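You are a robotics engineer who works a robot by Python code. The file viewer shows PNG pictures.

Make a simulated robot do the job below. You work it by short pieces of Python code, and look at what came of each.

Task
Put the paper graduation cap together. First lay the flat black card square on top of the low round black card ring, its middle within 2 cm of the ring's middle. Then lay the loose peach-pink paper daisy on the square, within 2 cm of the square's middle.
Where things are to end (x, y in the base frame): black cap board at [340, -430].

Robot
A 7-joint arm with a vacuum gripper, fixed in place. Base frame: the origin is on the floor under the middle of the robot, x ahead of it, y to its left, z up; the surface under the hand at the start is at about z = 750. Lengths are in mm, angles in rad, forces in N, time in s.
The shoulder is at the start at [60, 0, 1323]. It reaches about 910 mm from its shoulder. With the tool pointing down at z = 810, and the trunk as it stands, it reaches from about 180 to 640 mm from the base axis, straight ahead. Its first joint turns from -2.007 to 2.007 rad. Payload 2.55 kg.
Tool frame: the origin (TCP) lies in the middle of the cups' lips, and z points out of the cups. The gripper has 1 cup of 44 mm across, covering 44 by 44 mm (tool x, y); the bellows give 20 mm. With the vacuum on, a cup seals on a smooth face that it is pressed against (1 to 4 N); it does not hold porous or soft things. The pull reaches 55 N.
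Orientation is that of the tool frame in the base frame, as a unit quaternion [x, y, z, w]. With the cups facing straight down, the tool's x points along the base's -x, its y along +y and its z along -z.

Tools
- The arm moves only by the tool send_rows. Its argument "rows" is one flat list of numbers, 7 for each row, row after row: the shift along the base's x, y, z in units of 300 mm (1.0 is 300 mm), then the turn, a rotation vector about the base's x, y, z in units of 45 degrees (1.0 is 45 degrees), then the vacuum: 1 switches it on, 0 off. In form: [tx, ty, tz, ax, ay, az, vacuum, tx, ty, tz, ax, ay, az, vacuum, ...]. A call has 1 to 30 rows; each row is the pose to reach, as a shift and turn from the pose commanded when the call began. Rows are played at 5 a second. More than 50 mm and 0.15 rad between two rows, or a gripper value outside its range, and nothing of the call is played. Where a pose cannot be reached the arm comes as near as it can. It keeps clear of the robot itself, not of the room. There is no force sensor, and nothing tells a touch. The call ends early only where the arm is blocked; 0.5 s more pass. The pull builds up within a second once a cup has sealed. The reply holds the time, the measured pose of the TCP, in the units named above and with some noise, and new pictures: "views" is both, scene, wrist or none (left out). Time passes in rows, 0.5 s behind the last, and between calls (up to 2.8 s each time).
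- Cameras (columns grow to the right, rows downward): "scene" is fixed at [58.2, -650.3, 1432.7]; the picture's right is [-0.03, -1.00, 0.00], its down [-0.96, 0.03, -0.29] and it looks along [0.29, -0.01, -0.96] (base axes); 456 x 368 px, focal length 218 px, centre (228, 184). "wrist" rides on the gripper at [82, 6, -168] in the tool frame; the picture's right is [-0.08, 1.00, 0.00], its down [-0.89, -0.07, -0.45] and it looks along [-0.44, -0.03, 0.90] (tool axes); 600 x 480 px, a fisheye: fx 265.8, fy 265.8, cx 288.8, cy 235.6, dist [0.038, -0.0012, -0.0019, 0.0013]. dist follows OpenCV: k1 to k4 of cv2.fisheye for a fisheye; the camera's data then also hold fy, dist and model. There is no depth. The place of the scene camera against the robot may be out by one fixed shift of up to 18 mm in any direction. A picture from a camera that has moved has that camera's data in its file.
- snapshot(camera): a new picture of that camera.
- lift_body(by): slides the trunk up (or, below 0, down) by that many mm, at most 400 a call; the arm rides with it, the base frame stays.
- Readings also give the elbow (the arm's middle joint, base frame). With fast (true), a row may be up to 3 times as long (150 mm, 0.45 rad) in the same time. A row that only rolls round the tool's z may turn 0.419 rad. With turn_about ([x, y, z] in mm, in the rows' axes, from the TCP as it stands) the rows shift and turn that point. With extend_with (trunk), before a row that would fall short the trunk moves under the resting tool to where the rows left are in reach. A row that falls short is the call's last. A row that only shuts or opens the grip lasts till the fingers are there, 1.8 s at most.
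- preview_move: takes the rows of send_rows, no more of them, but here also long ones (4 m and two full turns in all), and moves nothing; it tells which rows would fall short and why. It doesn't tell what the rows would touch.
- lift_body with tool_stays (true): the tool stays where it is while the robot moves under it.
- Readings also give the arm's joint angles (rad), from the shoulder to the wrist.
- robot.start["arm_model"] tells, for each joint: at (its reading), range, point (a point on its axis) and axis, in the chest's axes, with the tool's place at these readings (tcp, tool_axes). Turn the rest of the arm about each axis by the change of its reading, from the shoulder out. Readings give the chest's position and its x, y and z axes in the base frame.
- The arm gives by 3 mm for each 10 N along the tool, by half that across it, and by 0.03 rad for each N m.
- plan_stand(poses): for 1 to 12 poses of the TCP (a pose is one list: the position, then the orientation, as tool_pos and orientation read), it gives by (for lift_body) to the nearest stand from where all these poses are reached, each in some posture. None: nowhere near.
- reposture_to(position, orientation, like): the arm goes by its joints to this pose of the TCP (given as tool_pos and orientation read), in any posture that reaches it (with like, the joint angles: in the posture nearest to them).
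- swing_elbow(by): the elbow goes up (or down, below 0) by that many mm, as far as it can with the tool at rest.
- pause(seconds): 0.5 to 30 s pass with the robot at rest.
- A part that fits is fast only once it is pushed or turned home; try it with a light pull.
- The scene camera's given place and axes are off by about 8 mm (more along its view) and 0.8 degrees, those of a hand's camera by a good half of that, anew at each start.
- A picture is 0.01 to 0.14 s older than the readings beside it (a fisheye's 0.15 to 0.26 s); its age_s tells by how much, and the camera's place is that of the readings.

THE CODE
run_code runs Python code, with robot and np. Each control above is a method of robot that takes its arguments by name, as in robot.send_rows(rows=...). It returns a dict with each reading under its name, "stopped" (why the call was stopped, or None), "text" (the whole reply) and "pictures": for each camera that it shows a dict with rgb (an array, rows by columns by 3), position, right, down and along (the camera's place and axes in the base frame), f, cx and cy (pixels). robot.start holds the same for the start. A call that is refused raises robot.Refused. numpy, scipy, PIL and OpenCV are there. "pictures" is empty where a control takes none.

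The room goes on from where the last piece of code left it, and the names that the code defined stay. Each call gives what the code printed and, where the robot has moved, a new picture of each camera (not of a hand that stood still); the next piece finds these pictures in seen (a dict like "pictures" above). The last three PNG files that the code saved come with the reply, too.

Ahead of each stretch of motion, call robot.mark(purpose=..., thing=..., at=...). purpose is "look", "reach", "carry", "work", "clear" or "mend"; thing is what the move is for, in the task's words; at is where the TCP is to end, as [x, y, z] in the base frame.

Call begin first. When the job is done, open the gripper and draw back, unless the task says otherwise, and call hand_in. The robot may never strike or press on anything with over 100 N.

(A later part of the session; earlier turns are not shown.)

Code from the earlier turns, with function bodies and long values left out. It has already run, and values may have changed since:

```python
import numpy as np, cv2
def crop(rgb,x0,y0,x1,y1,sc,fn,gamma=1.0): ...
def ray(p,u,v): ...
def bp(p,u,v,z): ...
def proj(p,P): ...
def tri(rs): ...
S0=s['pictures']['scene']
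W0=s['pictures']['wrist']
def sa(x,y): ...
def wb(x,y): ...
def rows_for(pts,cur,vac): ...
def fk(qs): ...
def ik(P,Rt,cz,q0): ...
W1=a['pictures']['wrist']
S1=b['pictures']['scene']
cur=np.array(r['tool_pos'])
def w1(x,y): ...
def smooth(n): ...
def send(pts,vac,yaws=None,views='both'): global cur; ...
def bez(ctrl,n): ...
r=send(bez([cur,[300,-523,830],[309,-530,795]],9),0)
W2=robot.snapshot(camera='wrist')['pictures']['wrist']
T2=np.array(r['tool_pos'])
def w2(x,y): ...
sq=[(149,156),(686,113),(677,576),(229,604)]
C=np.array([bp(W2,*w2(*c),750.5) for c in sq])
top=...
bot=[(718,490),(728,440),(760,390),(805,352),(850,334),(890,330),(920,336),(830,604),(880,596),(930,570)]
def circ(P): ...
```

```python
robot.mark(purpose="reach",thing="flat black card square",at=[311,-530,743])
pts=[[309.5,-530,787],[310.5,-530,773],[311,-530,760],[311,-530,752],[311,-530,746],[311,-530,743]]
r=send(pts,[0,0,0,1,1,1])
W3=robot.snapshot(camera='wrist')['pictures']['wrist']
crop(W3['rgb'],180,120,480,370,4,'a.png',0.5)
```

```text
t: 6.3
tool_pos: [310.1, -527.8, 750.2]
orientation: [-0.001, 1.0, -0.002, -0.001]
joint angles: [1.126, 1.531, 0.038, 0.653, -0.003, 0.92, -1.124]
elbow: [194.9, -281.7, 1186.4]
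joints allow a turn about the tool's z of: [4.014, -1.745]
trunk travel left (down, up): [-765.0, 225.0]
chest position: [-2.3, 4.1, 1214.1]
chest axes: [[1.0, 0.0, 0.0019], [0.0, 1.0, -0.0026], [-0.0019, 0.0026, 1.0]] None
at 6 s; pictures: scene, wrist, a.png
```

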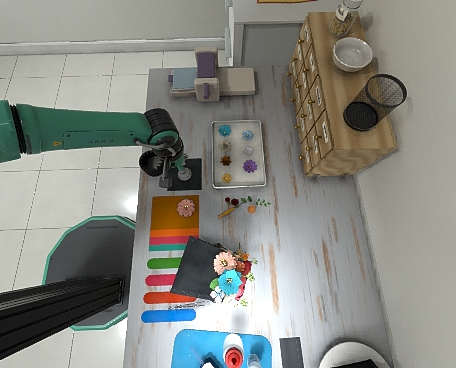

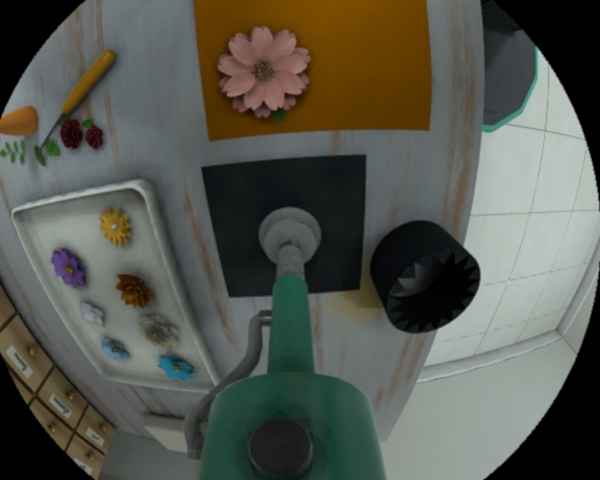

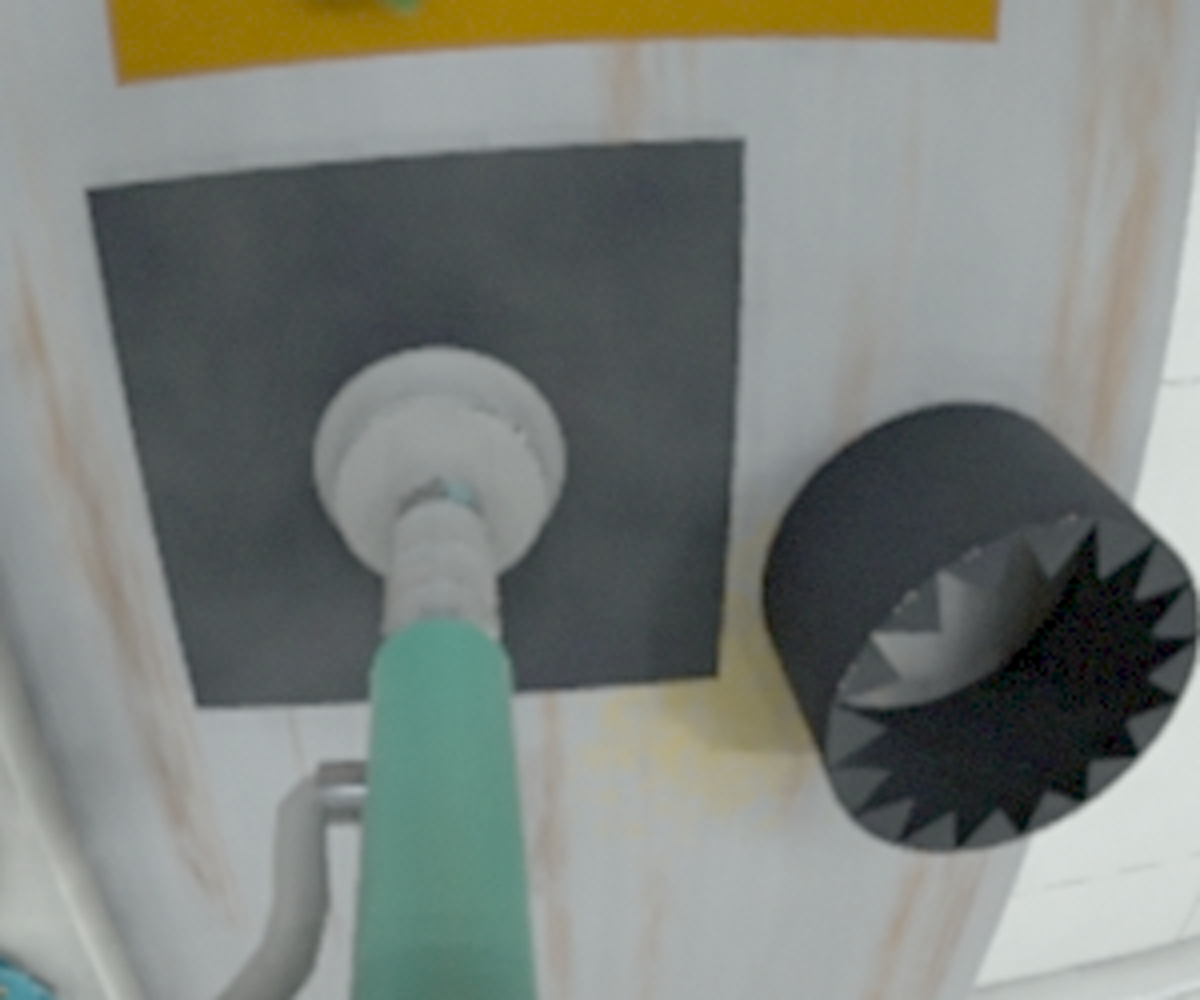

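```python
T3=np.array(r['tool_pos'])
sq3=[(86,190),(745,139),(717,678),(196,707)]
for z in (748,750.3):
    C=np.array([bp(W3,*w2(*c),z) for c in sq3]);print(z,C,C.mean(0),bp(W3,*w2(440,460),z))
for a,b in zip(sq,sq3):print(tri([ray(W2,*w2(*a)),ray(W3,*w2(*b))]))
top3=[(826,755),(838,700),(872,638),(935,573),(1020,530),(1096,516),(1160,537),(1192,585),(1197,630),(1180,695),(1142,755),(1088,802),(1025,836),(957,851),(900,843),(855,812)]
bot3=[(763,590),(775,535),(812,480),(860,437),(915,409),(965,402),(1010,412),(880,710),(940,703),(990,682)]
print('bot',circ(np.array([bp(W3,*w2(*c),749.5) for c in bot3])))
for z in (788,790,792,794,796,798):print(z,circ(np.array([bp(W2,*w2(*c),z) for c in top])),circ(np.array([bp(W3,*w2(*c),z) for c in top3])))
crop(W3['rgb'],210,20,320,130,9,'a.png',0.8)
```

```text
748 [[ 258.37 -583.51  748.  ]
 [ 258.71 -473.68  748.  ]
 [ 368.28 -474.63  748.  ]
 [ 367.37 -584.04  748.  ]] [ 313.18 -528.97  748.  ] [ 313.43 -528.19  748.  ]
750.3 [[ 257.98 -582.68  750.3 ]
 [ 258.31 -474.33  750.3 ]
 [ 366.41 -475.26  750.3 ]
 [ 365.52 -583.21  750.3 ]] [ 312.06 -528.87  750.3 ] [ 312.3 -528.1  750.3]
(array([ 260.09, -586.92,  738.45]), [np.float64(0.0917744528455204), np.float64(0.09177445284543835)])
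(array([ 258.37, -474.59,  750.93]), [np.float64(0.1916203220067808), np.float64(0.19162032200688123)])
(array([ 372.5 , -473.44,  742.87]), [np.float64(0.22759600738339777), np.float64(0.22759600738351682)])
(array([ 372.94, -586.62,  741.05]), [np.float64(0.06828190811285605), np.float64(0.0682819081126304)])
bot (array([ 345.14, -430.27]), np.float64(36.85892215806986), np.float64(0.3834274767310233))
788 (array([ 347.92, -426.97]), np.float64(37.47432698700456), np.float64(0.3817845258030652)) (array([ 349.2 , -427.37]), np.float64(37.357616277965384), np.float64(0.35240058359202625))
790 (array([ 346.55, -428.06]), np.float64(37.046781898730785), np.float64(0.37742874113903707)) (array([ 347.38, -428.8 ]), np.float64(36.79116265737558), np.float64(0.3470571327415044))
792 (array([ 345.17, -429.16]), np.float64(36.61923681045847), np.float64(0.3730729564749839)) (array([ 345.56, -430.23]), np.float64(36.22470903678397), np.float64(0.3417136818909856))
794 (array([ 343.8 , -430.25]), np.float64(36.19169172219167), np.float64(0.36871717181093966)) (array([ 343.73, -431.66]), np.float64(35.65825541619251), np.float64(0.33637023104044667))
796 (array([ 342.43, -431.35]), np.float64(35.764146633919616), np.float64(0.36436138714689825)) (array([ 341.91, -433.09]), np.float64(35.09180179560409), np.float64(0.3310267801899285))
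798 (array([ 341.06, -432.44]), np.float64(35.336601545644164), np.float64(0.3600056024828635)) (array([ 340.09, -434.52]), np.float64(34.52534817501256), np.float64(0.32568332933940547))
at 6 s; pictures: a.png
```

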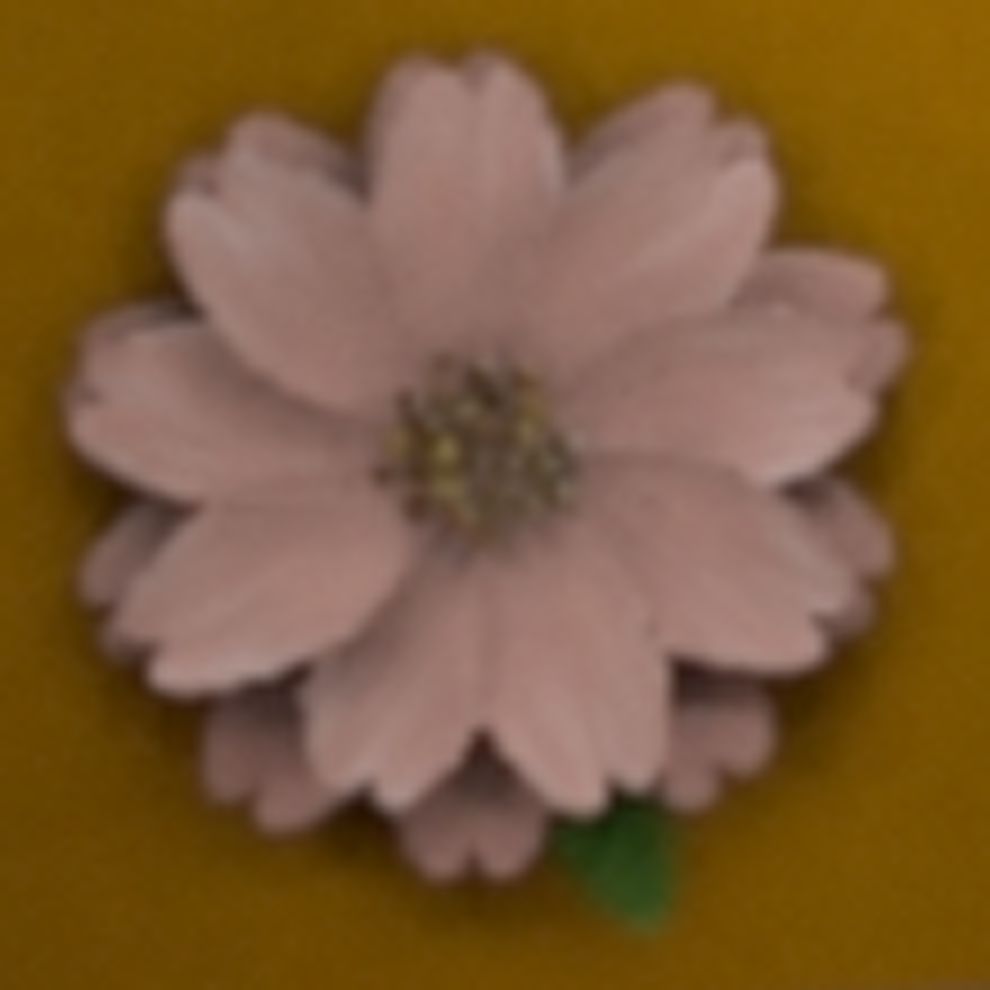

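```python
robot.mark(purpose="carry",thing="flat black card square onto the black card ring",at=[342,-430,793])
pts=[[311,-530,749],[311,-530,760],[311,-530,778],[311,-530,798],[312,-527,814],[317,-512,824],[325,-487,827],[333,-460,825],[339,-440,820],[342,-431,813],[342,-430.5,806]]
r=send(pts,1)
W4=robot.snapshot(camera='wrist')['pictures']['wrist'];S4=robot.snapshot(camera='scene')['pictures']['scene'];T4=np.array(r['tool_pos'])
crop(W4['rgb'],180,120,480,370,4,'a.png',0.5)
crop(S4['rgb'],110,110,230,230,8,'b.png',0.6)
```

```text
t: 9.6
tool_pos: [341.7, -430.5, 806.3]
orientation: [0.001, 1.0, 0.0, 0.001]
joint angles: [0.993, 1.019, 0.271, 1.187, 0.002, 0.667, -0.995]
elbow: [220.0, -246.0, 1306.2]
joints allow a turn about the tool's z of: [4.014, -1.92]
trunk travel left (down, up): [-765.0, 225.0]
chest position: [-0.9, 0.7, 1213.8]
chest axes: [[1.0, 0.0, 0.0013], [0.0, 1.0, -0.0015], [-0.0013, 0.0015, 1.0]] None
at 10 s; pictures: scene, wrist, a.png, b.png
```

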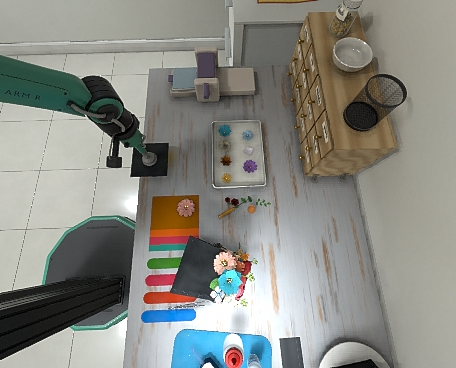

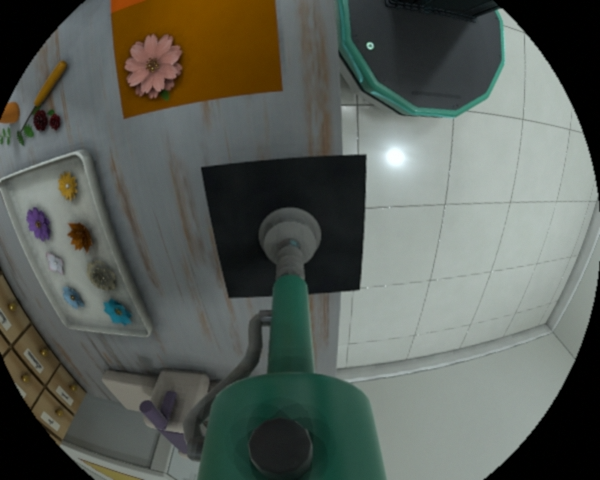

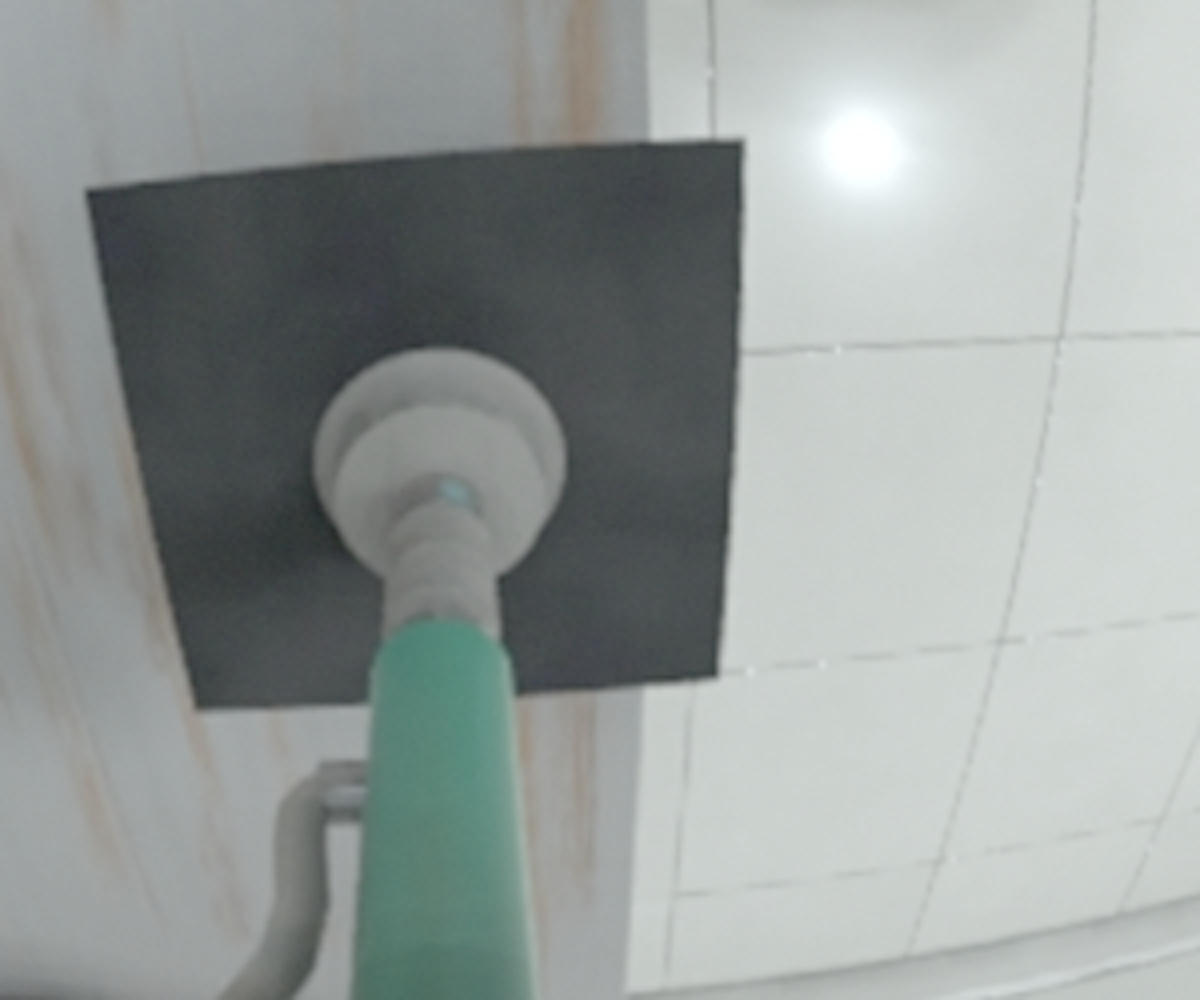

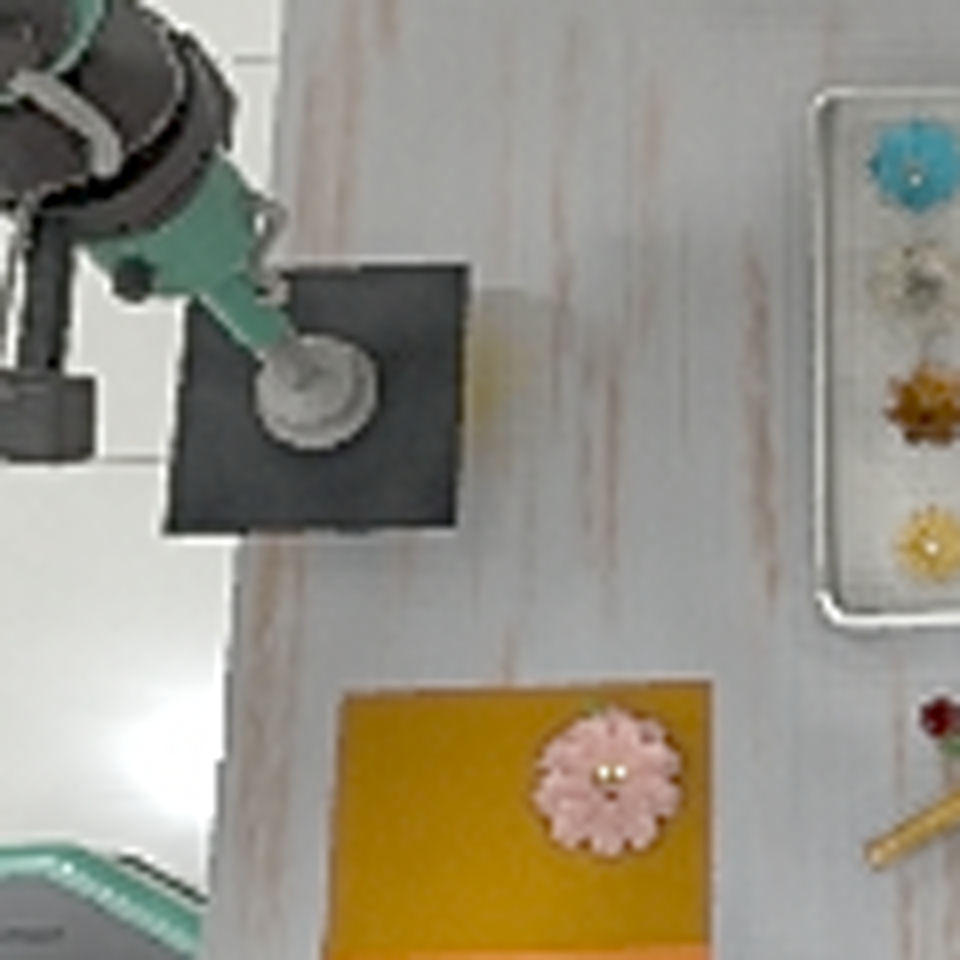

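```python
robot.mark(purpose="carry",thing="flat black card square onto the black card ring",at=[342,-430,792])
r=send([[342,-430.3,801],[342,-430.2,796.5],[342,-430.2,793.5],[342,-430.2,791.5]],1)
W5=robot.snapshot(camera='wrist')['pictures']['wrist']
# daisy geometry
def w3c(x,y):return 210+(x+.5)/9-.5,20+(y+.5)/9-.5
def w2c(x,y):return 220+(x+.5)/9-.5,30+(y+.5)/9-.5
crop(W4['rgb'],110,20,200,110,10,'a.png',0.8)
crop(W1['rgb'],160,165,240,245,11,'b.png',0.8)
crop(W5['rgb'],180,120,480,370,4,'c.png',0.5)
```

```text
t: 10.6
tool_pos: [344.2, -431.1, 795.3]
orientation: [0.001, 1.0, -0.001, 0.0]
joint angles: [0.988, 1.052, 0.272, 1.162, -0.002, 0.656, -0.986]
elbow: [221.8, -249.4, 1296.8]
joints allow a turn about the tool's z of: [4.014, -1.92]
trunk travel left (down, up): [-765.0, 225.0]
chest position: [-2.1, 1.7, 1213.6]
chest axes: [[1.0, 0.0001, 0.0017], [-0.0001, 1.0, -0.0022], [-0.0017, 0.0022, 1.0]] None
at 11 s; pictures: scene, wrist, a.png, b.png, c.png
```

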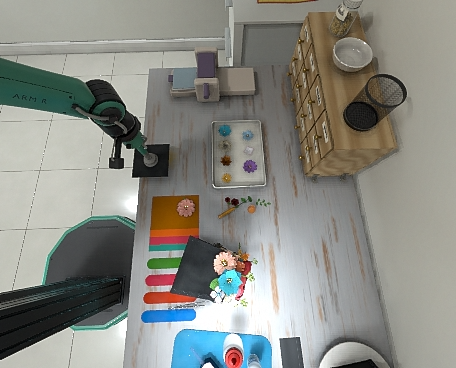

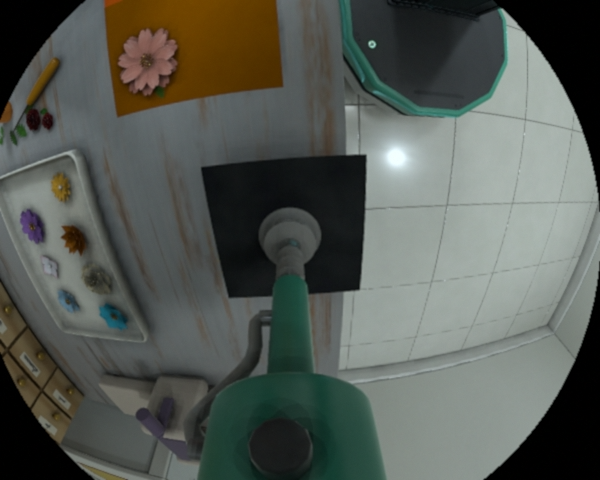

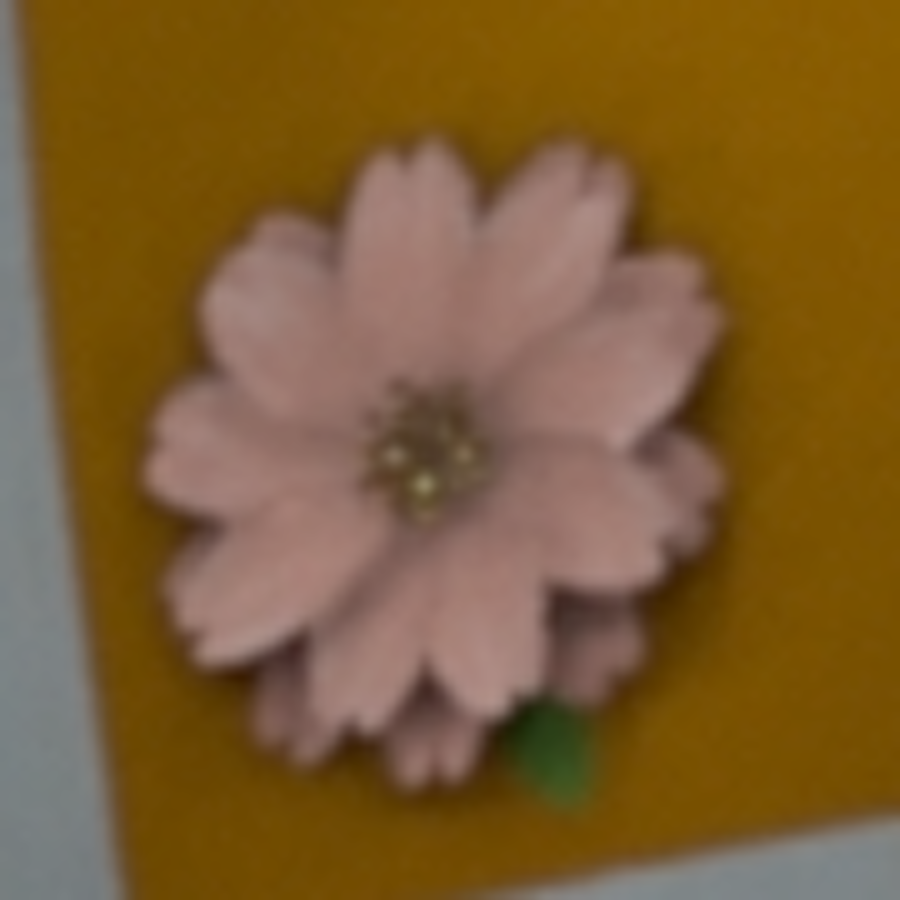

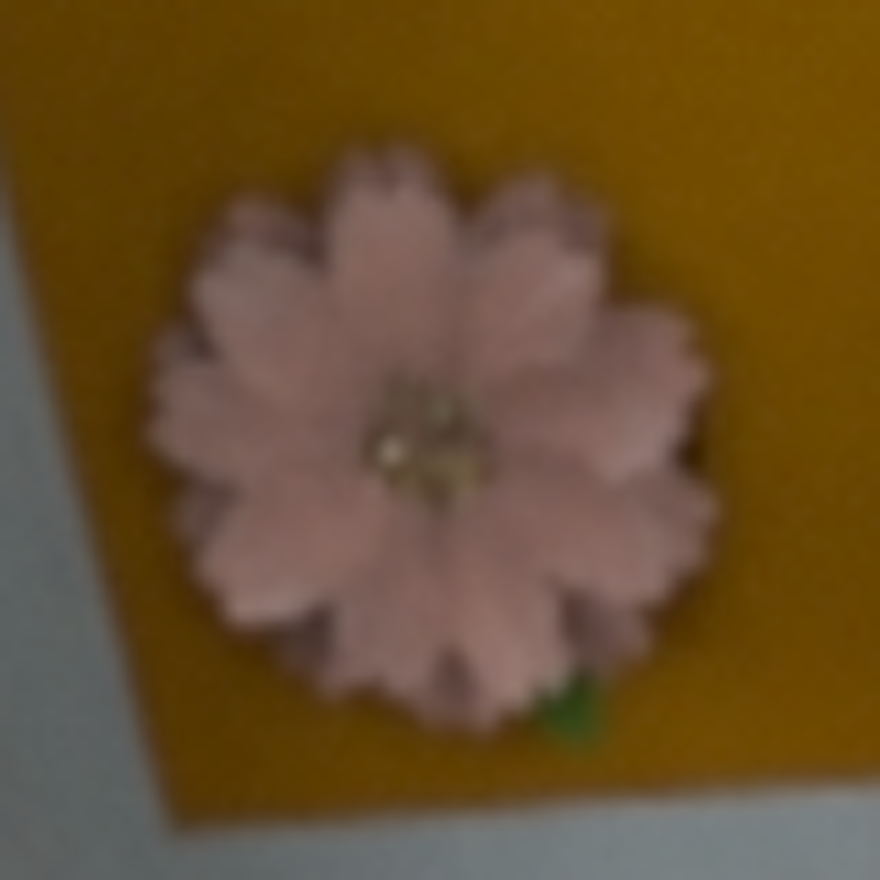

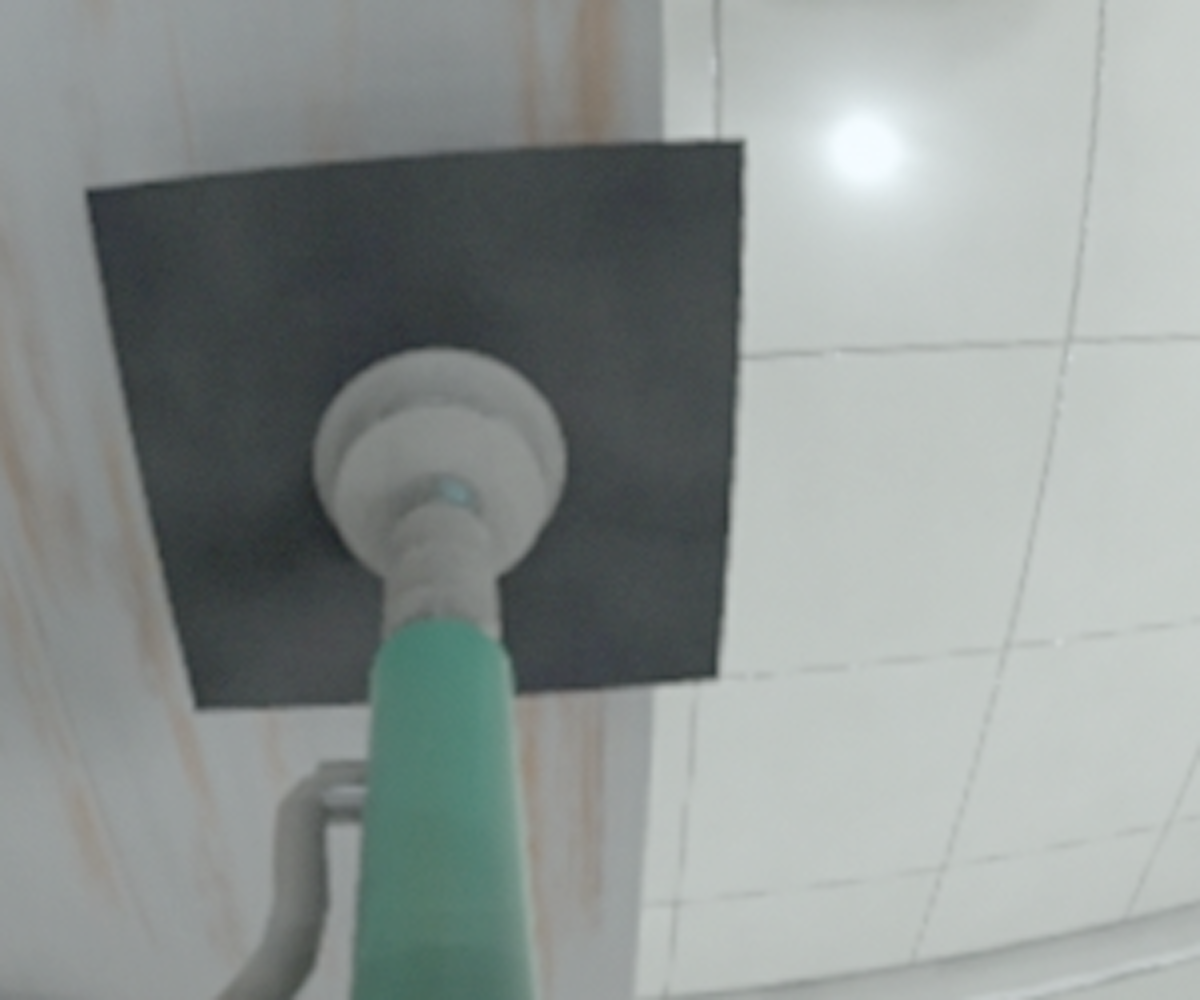

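```python
def w4c(x,y):return 110+(x+.5)/10-.5,20+(y+.5)/10-.5
def w1c(x,y):return 160+(x+.5)/11-.5,165+(y+.5)/11-.5
F={'centre':[(428,442),(443,440),(483,450),(428,448)],
 'leaf tip':[(592,742),(590,825),(655,935),(575,810)],
 'notch between upper petals':[(450,652),(450,662),(482,728),(425,662)],
 'upper tip a':[(490,730),(527,730),(585,812),(495,718)],
 'upper tip b':[(250,622),(205,633),(178,693),(215,665)],
 'sheet corner':[(172,835),None,None,None]}
cams=[(W1,w1c),(W2,w2c),(W3,w3c),(W4,w4c)]
for k,v in F.items():
    rs=[ray(c,*f(*p)) for (c,f),p in zip(cams,v) if p]
    if len(rs)>1:
        X,e=tri(rs);print(k,X,np.array(e))
print('sheet',tri([ray(W1,*w1c(172,835)),ray(W2,*w2(181,62)),ray(W3,*w2(119,85)),ray(W4,123.8,117.8)]))
out3=[(480,55),(700,85),(905,340),(890,560),(770,750),(500,880),(270,830),(85,590),(68,400),(180,170)]
print(circ(np.array([bp(W3,*w3c(*c),754) for c in out3])))
crop(S0['rgb'],0,100,180,260,5,'a.png',0.6)
crop(S1['rgb'],60,120,220,260,6,'b.png',0.6)
```

```text
centre [ 200.41 -536.04  749.09] [1.   0.97 0.86 1.48]
leaf tip [ 235.05 -527.22  745.96] [1.72 1.56 1.02 2.  ]
notch between upper petals [ 220.08 -537.02  753.15] [0.72 1.12 0.47 1.29]
upper tip a [ 226.63 -531.    757.01] [2.37 1.21 0.77 1.47]
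upper tip b [ 215.15 -557.28  753.27] [0.78 1.02 0.49 1.58]
sheet (array([ 241.17, -576.09,  744.99]), [np.float64(0.740886411790051), np.float64(0.8847586575101314), np.float64(0.7699383711298836), np.float64(0.8749802164607529)])
(array([ 201.94, -535.16]), np.float64(28.36555358934693), np.float64(0.5562894789628937))
at 11 s; pictures: a.png, b.png
```

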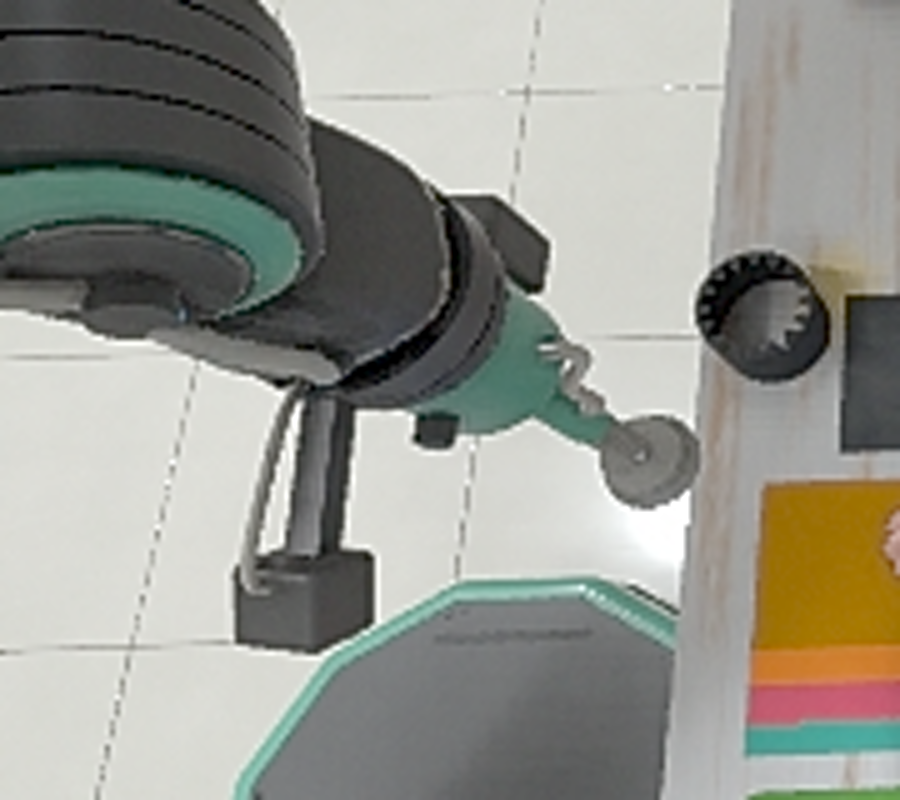

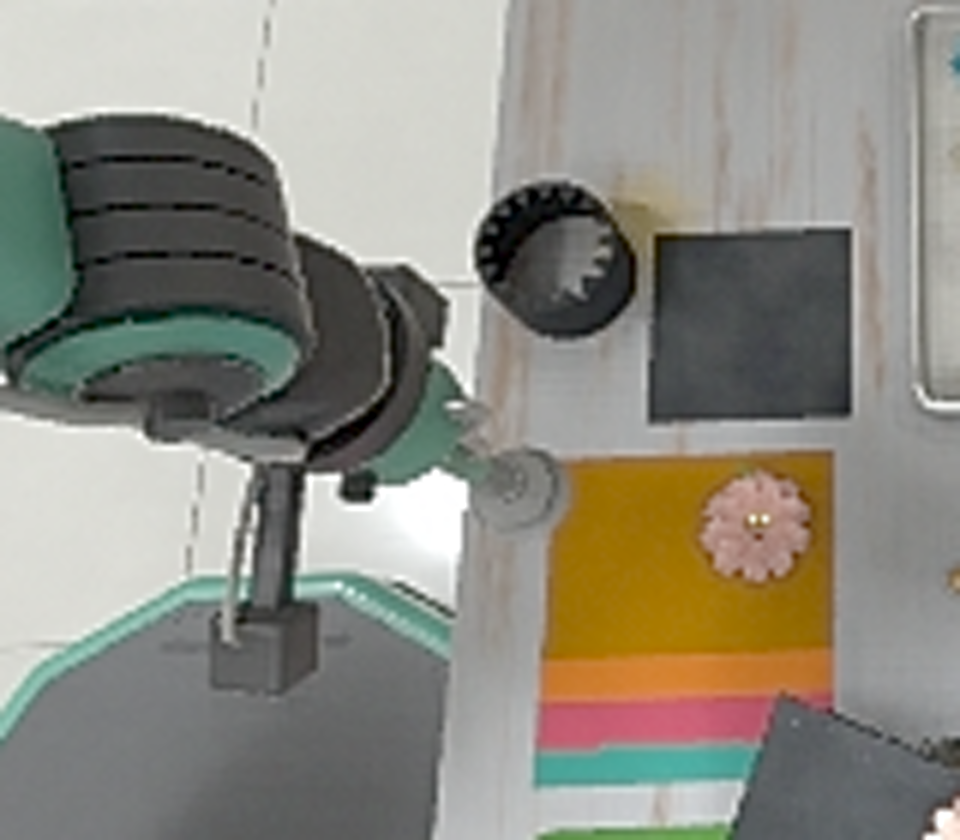

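```python
robot.mark(purpose="clear",thing="flat black card square",at=[342,-431,820])
r=send([[342.5,-430.5,793],[342.5,-430.5,794],[342.5,-430.5,794.5],[342.5,-430.5,795],[342.5,-430.5,799],[342.5,-430.5,808],[342,-431,820]],0)
W6=r['pictures']['wrist']
C=np.array([bp(W6,*w2(*c),795) for c in sq3]);print(C.mean(0))
```

```text
t: 13.0
tool_pos: [343.4, -432.7, 819.1]
orientation: [0.001, 1.0, -0.001, 0.0]
joint angles: [0.991, 0.969, 0.278, 1.223, -0.002, 0.67, -0.99]
elbow: [218.6, -242.9, 1318.7]
joints allow a turn about the tool's z of: [4.014, -1.92]
trunk travel left (down, up): [-765.0, 225.0]
chest position: [0.2, -1.2, 1214.2]
chest axes: [[1.0, 0.0, -0.0005], [0.0, 1.0, 0.0008], [0.0005, -0.0008, 1.0]] None
[ 356.39 -432.99  795.  ]
at 13 s; pictures: scene, wrist
```

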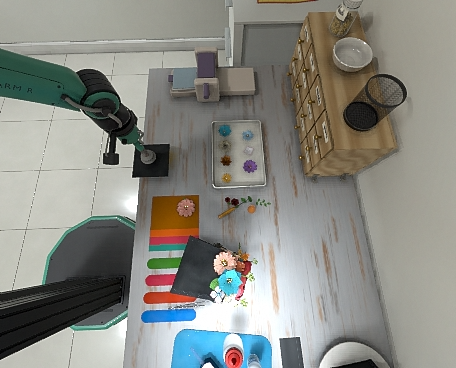

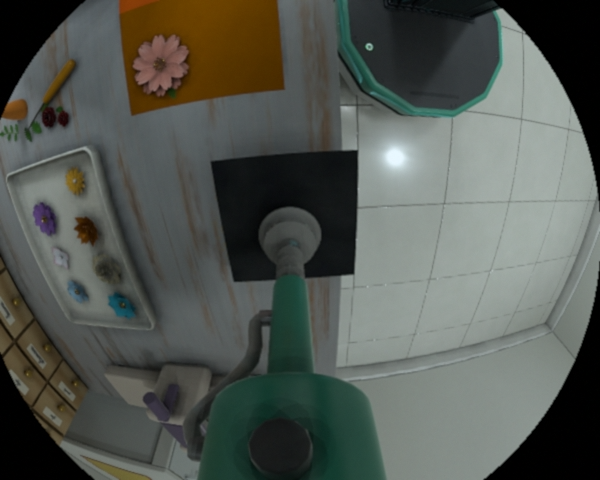

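```python
W6=seen['wrist']
print(np.array([bp(W6,*c,795) for c in [(211,160.5),(358,150),(354.5,274),(234,282)]]).mean(0))
robot.mark(purpose="reach",thing="loose peach-pink paper daisy",at=[200,-536,760])
r=send(bez([cur,[320,-450,835],[205,-532,835],[200,-536,792]],11),0)
W7=robot.snapshot(camera='wrist')['pictures']['wrist'];T7=np.array(r['tool_pos'])
crop(W7['rgb'],200,130,440,370,4,'a.png',0.6)
```

```text
[ 345.79 -431.48  795.  ]
t: 15.6
tool_pos: [199.7, -535.1, 792.1]
orientation: [0.001, 1.0, 0.0, 0.0]
joint angles: [1.314, 1.178, 0.204, 0.99, 0.0, 0.768, -1.312]
elbow: [137.9, -297.5, 1271.4]
joints allow a turn about the tool's z of: [4.189, -1.571]
trunk travel left (down, up): [-765.0, 225.0]
chest position: [-0.7, -1.3, 1214.4]
chest axes: [[1.0, 0.0, 0.0001], [0.0, 1.0, 0.0013], [-0.0001, -0.0013, 1.0]] None
at 16 s; pictures: scene, wrist, a.png
```

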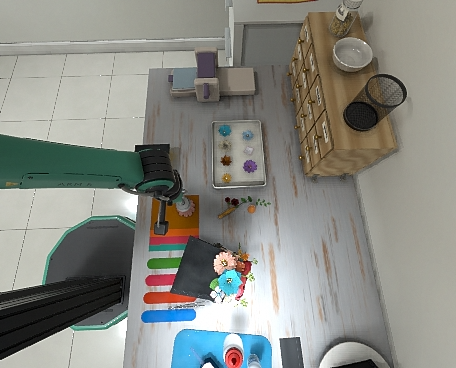

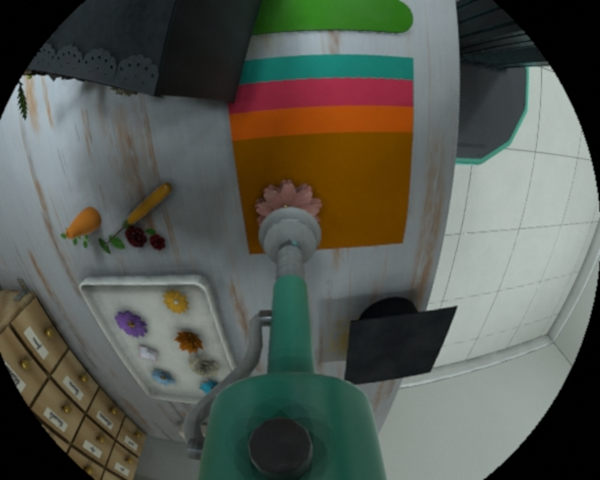

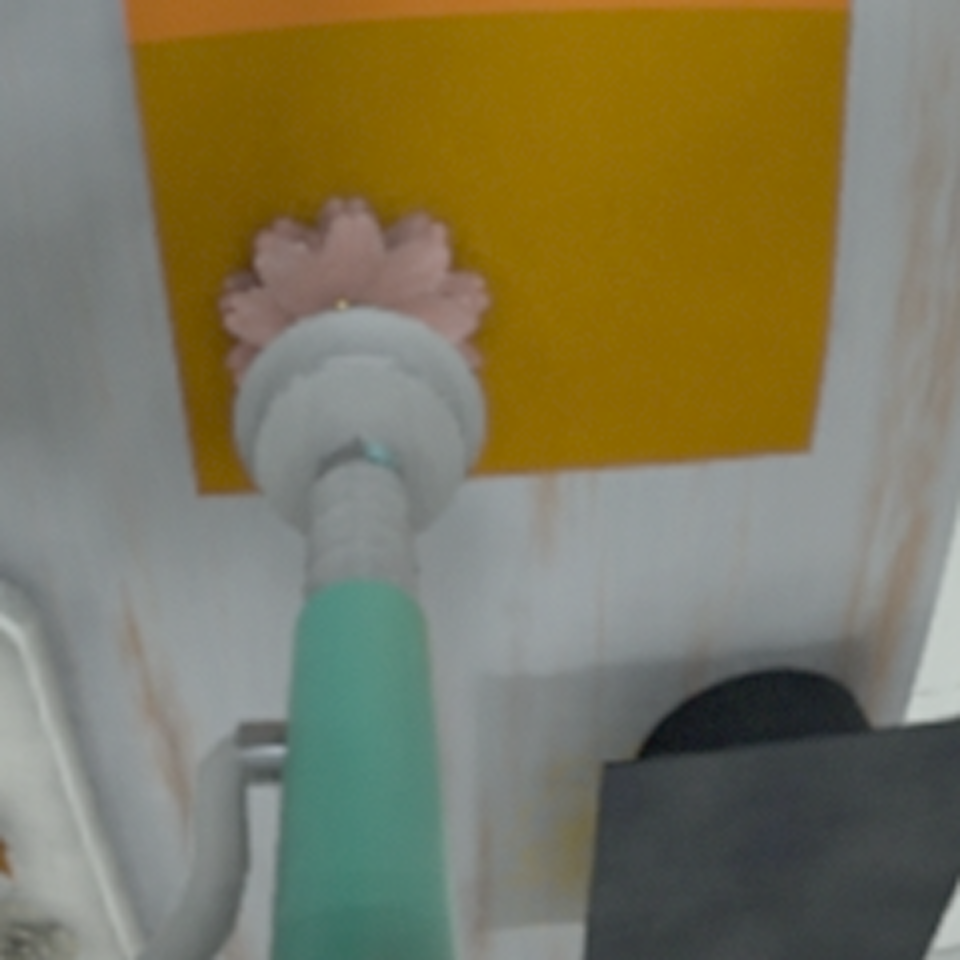

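```python
def w7(x,y):return 200+(x+.5)/4-.5,130+(y+.5)/4-.5
print('daisy',circ(np.array([bp(W7,*w7(*c),753) for c in [(228,360),(222,295),(268,222),(347,197),(428,214),(488,290),(482,362)]])))
print('ring',circ(np.array([bp(W7,*w7(*c),749.5) for c in [(640,752),(665,718),(700,692),(745,673),(785,668),(825,677),(850,698)]])))
print('card',np.array([bp(W7,*c,795) for c in [(350.5,320.3),(457,306),(431,372),(345,380)]]))
print('box',tri([ray(W0,20+492/4,484/4),ray(W1,53,138.5),ray(W7,156,96)]),W7['position'])
```

```text
daisy (array([ 199.01, -536.49]), np.float64(28.49572440601973), np.float64(0.2899988305429031))
ring (array([ 340.81, -433.71]), np.float64(34.292079440083214), np.float64(0.12896421674745376))
card [[ 288.61 -488.71  795.  ]
 [ 289.78 -380.25  795.  ]
 [ 399.61 -378.61  795.  ]
 [ 386.06 -487.94  795.  ]]
box (array([ 106.35, -568.95,  879.53]), [np.float64(1.9679943369658994), np.float64(0.6560010719312912), np.float64(1.7077081770580707)]) [ 118.  -530.   961.6]
at 16 s; pictures: none, as the robot has not moved
```

```python
robot.mark(purpose="reach",thing="loose peach-pink paper daisy",at=[198.5,-536.5,756])
r=send([[199.5,-536.3,785],[198.7,-536.5,774],[198.5,-536.5,765],[198.5,-536.5,760],[198.5,-536.5,757],[198.5,-536.5,755.5]],[0,0,1,1,1,1])
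W8=robot.snapshot(camera='wrist')['pictures']['wrist'];T8=np.array(r['tool_pos'])
crop(W8['rgb'],220,165,360,305,7,'a.png',0.7)
```

```text
t: 17.1
tool_pos: [197.5, -535.3, 758.1]
orientation: [0.001, 1.0, -0.001, 0.001]
joint angles: [1.319, 1.286, 0.194, 0.908, 0.002, 0.752, -1.321]
elbow: [135.6, -302.0, 1239.6]
joints allow a turn about the tool's z of: [4.189, -1.571]
trunk travel left (down, up): [-765.0, 225.0]
chest position: [-0.4, -0.5, 1215.6]
chest axes: [[1.0, 0.0, 0.0006], [0.0, 1.0, 0.0001], [-0.0006, -0.0001, 1.0]] None
at 17 s; pictures: scene, wrist, a.png
```

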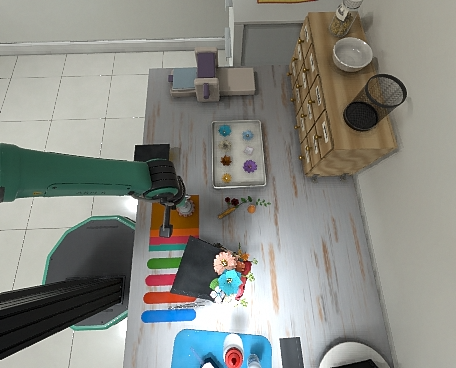

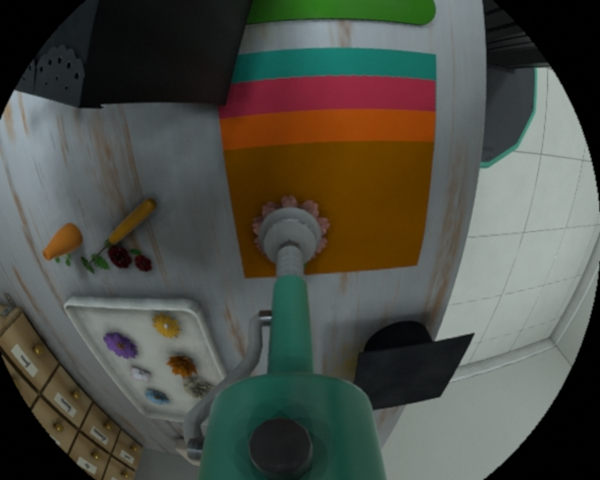

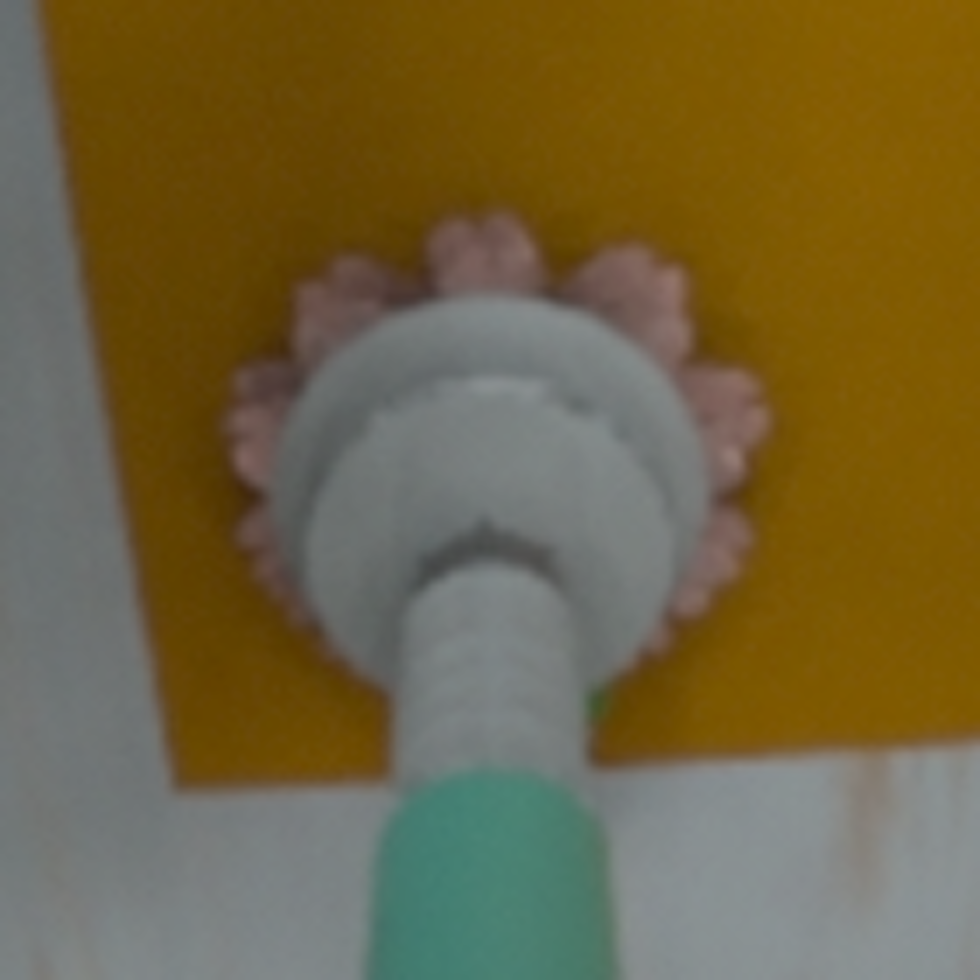

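```python
robot.mark(purpose="carry",thing="peach-pink paper daisy onto the square",at=[343,-431,803])
r=send([[198.5,-536.5,757],[198.5,-536.5,763],[199,-536,775],[202,-534,790],[208,-529,805]],1)
W9=robot.snapshot(camera='wrist')['pictures']['wrist'];T9=np.array(r['tool_pos'])
crop(W9['rgb'],220,165,360,305,7,'a.png',0.7)
```

```text
t: 18.7
tool_pos: [207.9, -528.7, 804.5]
orientation: [0.001, 1.0, 0.001, 0.0]
joint angles: [1.299, 1.133, 0.218, 1.023, 0.0, 0.77, -1.297]
elbow: [141.8, -293.8, 1282.2]
joints allow a turn about the tool's z of: [4.189, -1.571]
trunk travel left (down, up): [-765.0, 225.0]
chest position: [0.1, -0.3, 1215.8]
chest axes: [[1.0, 0.0, 0.0002], [0.0, 1.0, 0.0008], [-0.0002, -0.0008, 1.0]] None
at 19 s; pictures: scene, wrist, a.png
```

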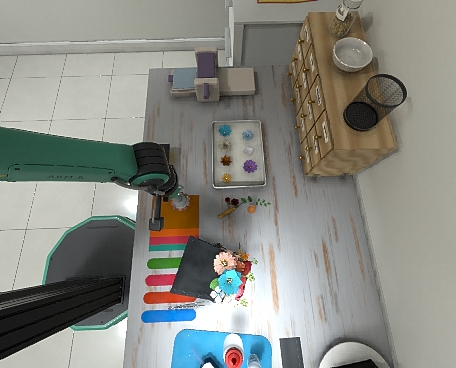

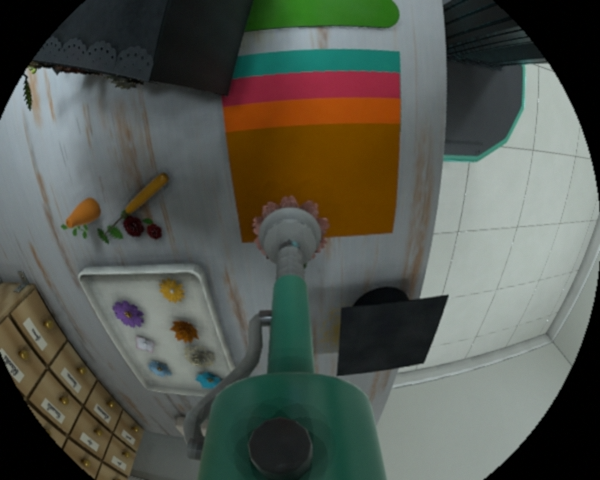

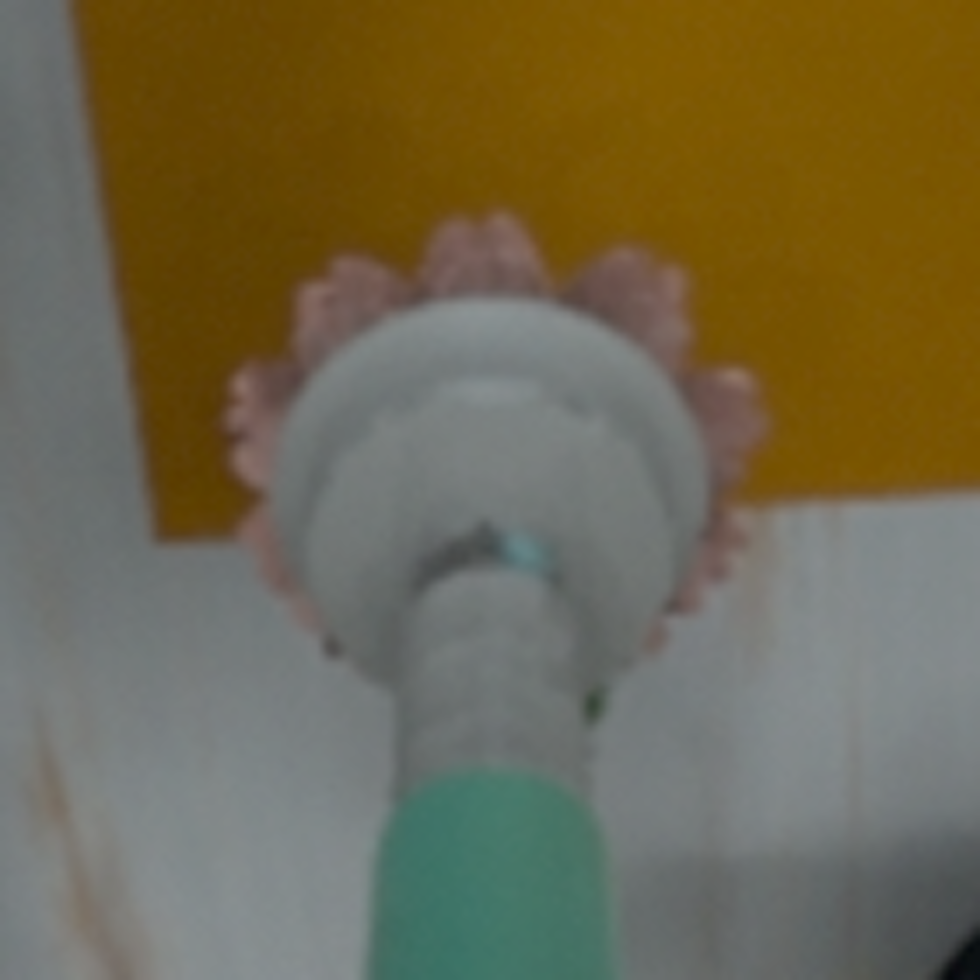

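```python
robot.mark(purpose="carry",thing="peach-pink paper daisy onto the square",at=[343,-431.5,803])
pts=bez([cur,[225,-517,845],[343,-431.5,855],[343,-431.5,812]],12)[:-1]+[[343,-431.5,810],[343,-431.5,806.5],[343,-431.5,804],[343,-431.5,802.3]]
print(np.array(pts))
r=send(pts,1)
W10=robot.snapshot(camera='wrist')['pictures']['wrist'];T10=np.array(r['tool_pos'])
crop(W10['rgb'],180,120,420,330,4,'a.png',0.6)
```

```text
[[ 208.96 -528.32  807.02]
 [ 212.71 -525.65  812.63]
 [ 221.28 -519.5   820.57]
 [ 236.27 -508.7   829.02]
 [ 257.37 -493.47  835.94]
 [ 281.87 -475.75  839.62]
 [ 305.53 -458.63  839.14]
 [ 324.3  -445.05  834.67]
 [ 336.1  -436.5   827.55]
 [ 341.48 -432.6   819.93]
 [ 342.9  -431.57  814.15]
 [ 343.   -431.5   810.  ]
 [ 343.   -431.5   806.5 ]
 [ 343.   -431.5   804.  ]
 [ 343.   -431.5   802.3 ]]
t: 21.9
tool_pos: [344.2, -429.9, 804.6]
orientation: [0.001, 1.0, 0.0, 0.001]
joint angles: [0.988, 1.005, 0.3, 1.176, 0.002, 0.66, -0.991]
elbow: [219.4, -245.9, 1305.9]
joints allow a turn about the tool's z of: [4.014, -1.92]
trunk travel left (down, up): [-765.0, 225.0]
chest position: [-0.6, -0.2, 1214.7]
chest axes: [[1.0, 0.0, 0.0], [0.0, 1.0, 0.0001], [0.0, -0.0001, 1.0]] None
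at 22 s; pictures: scene, wrist, a.png
```

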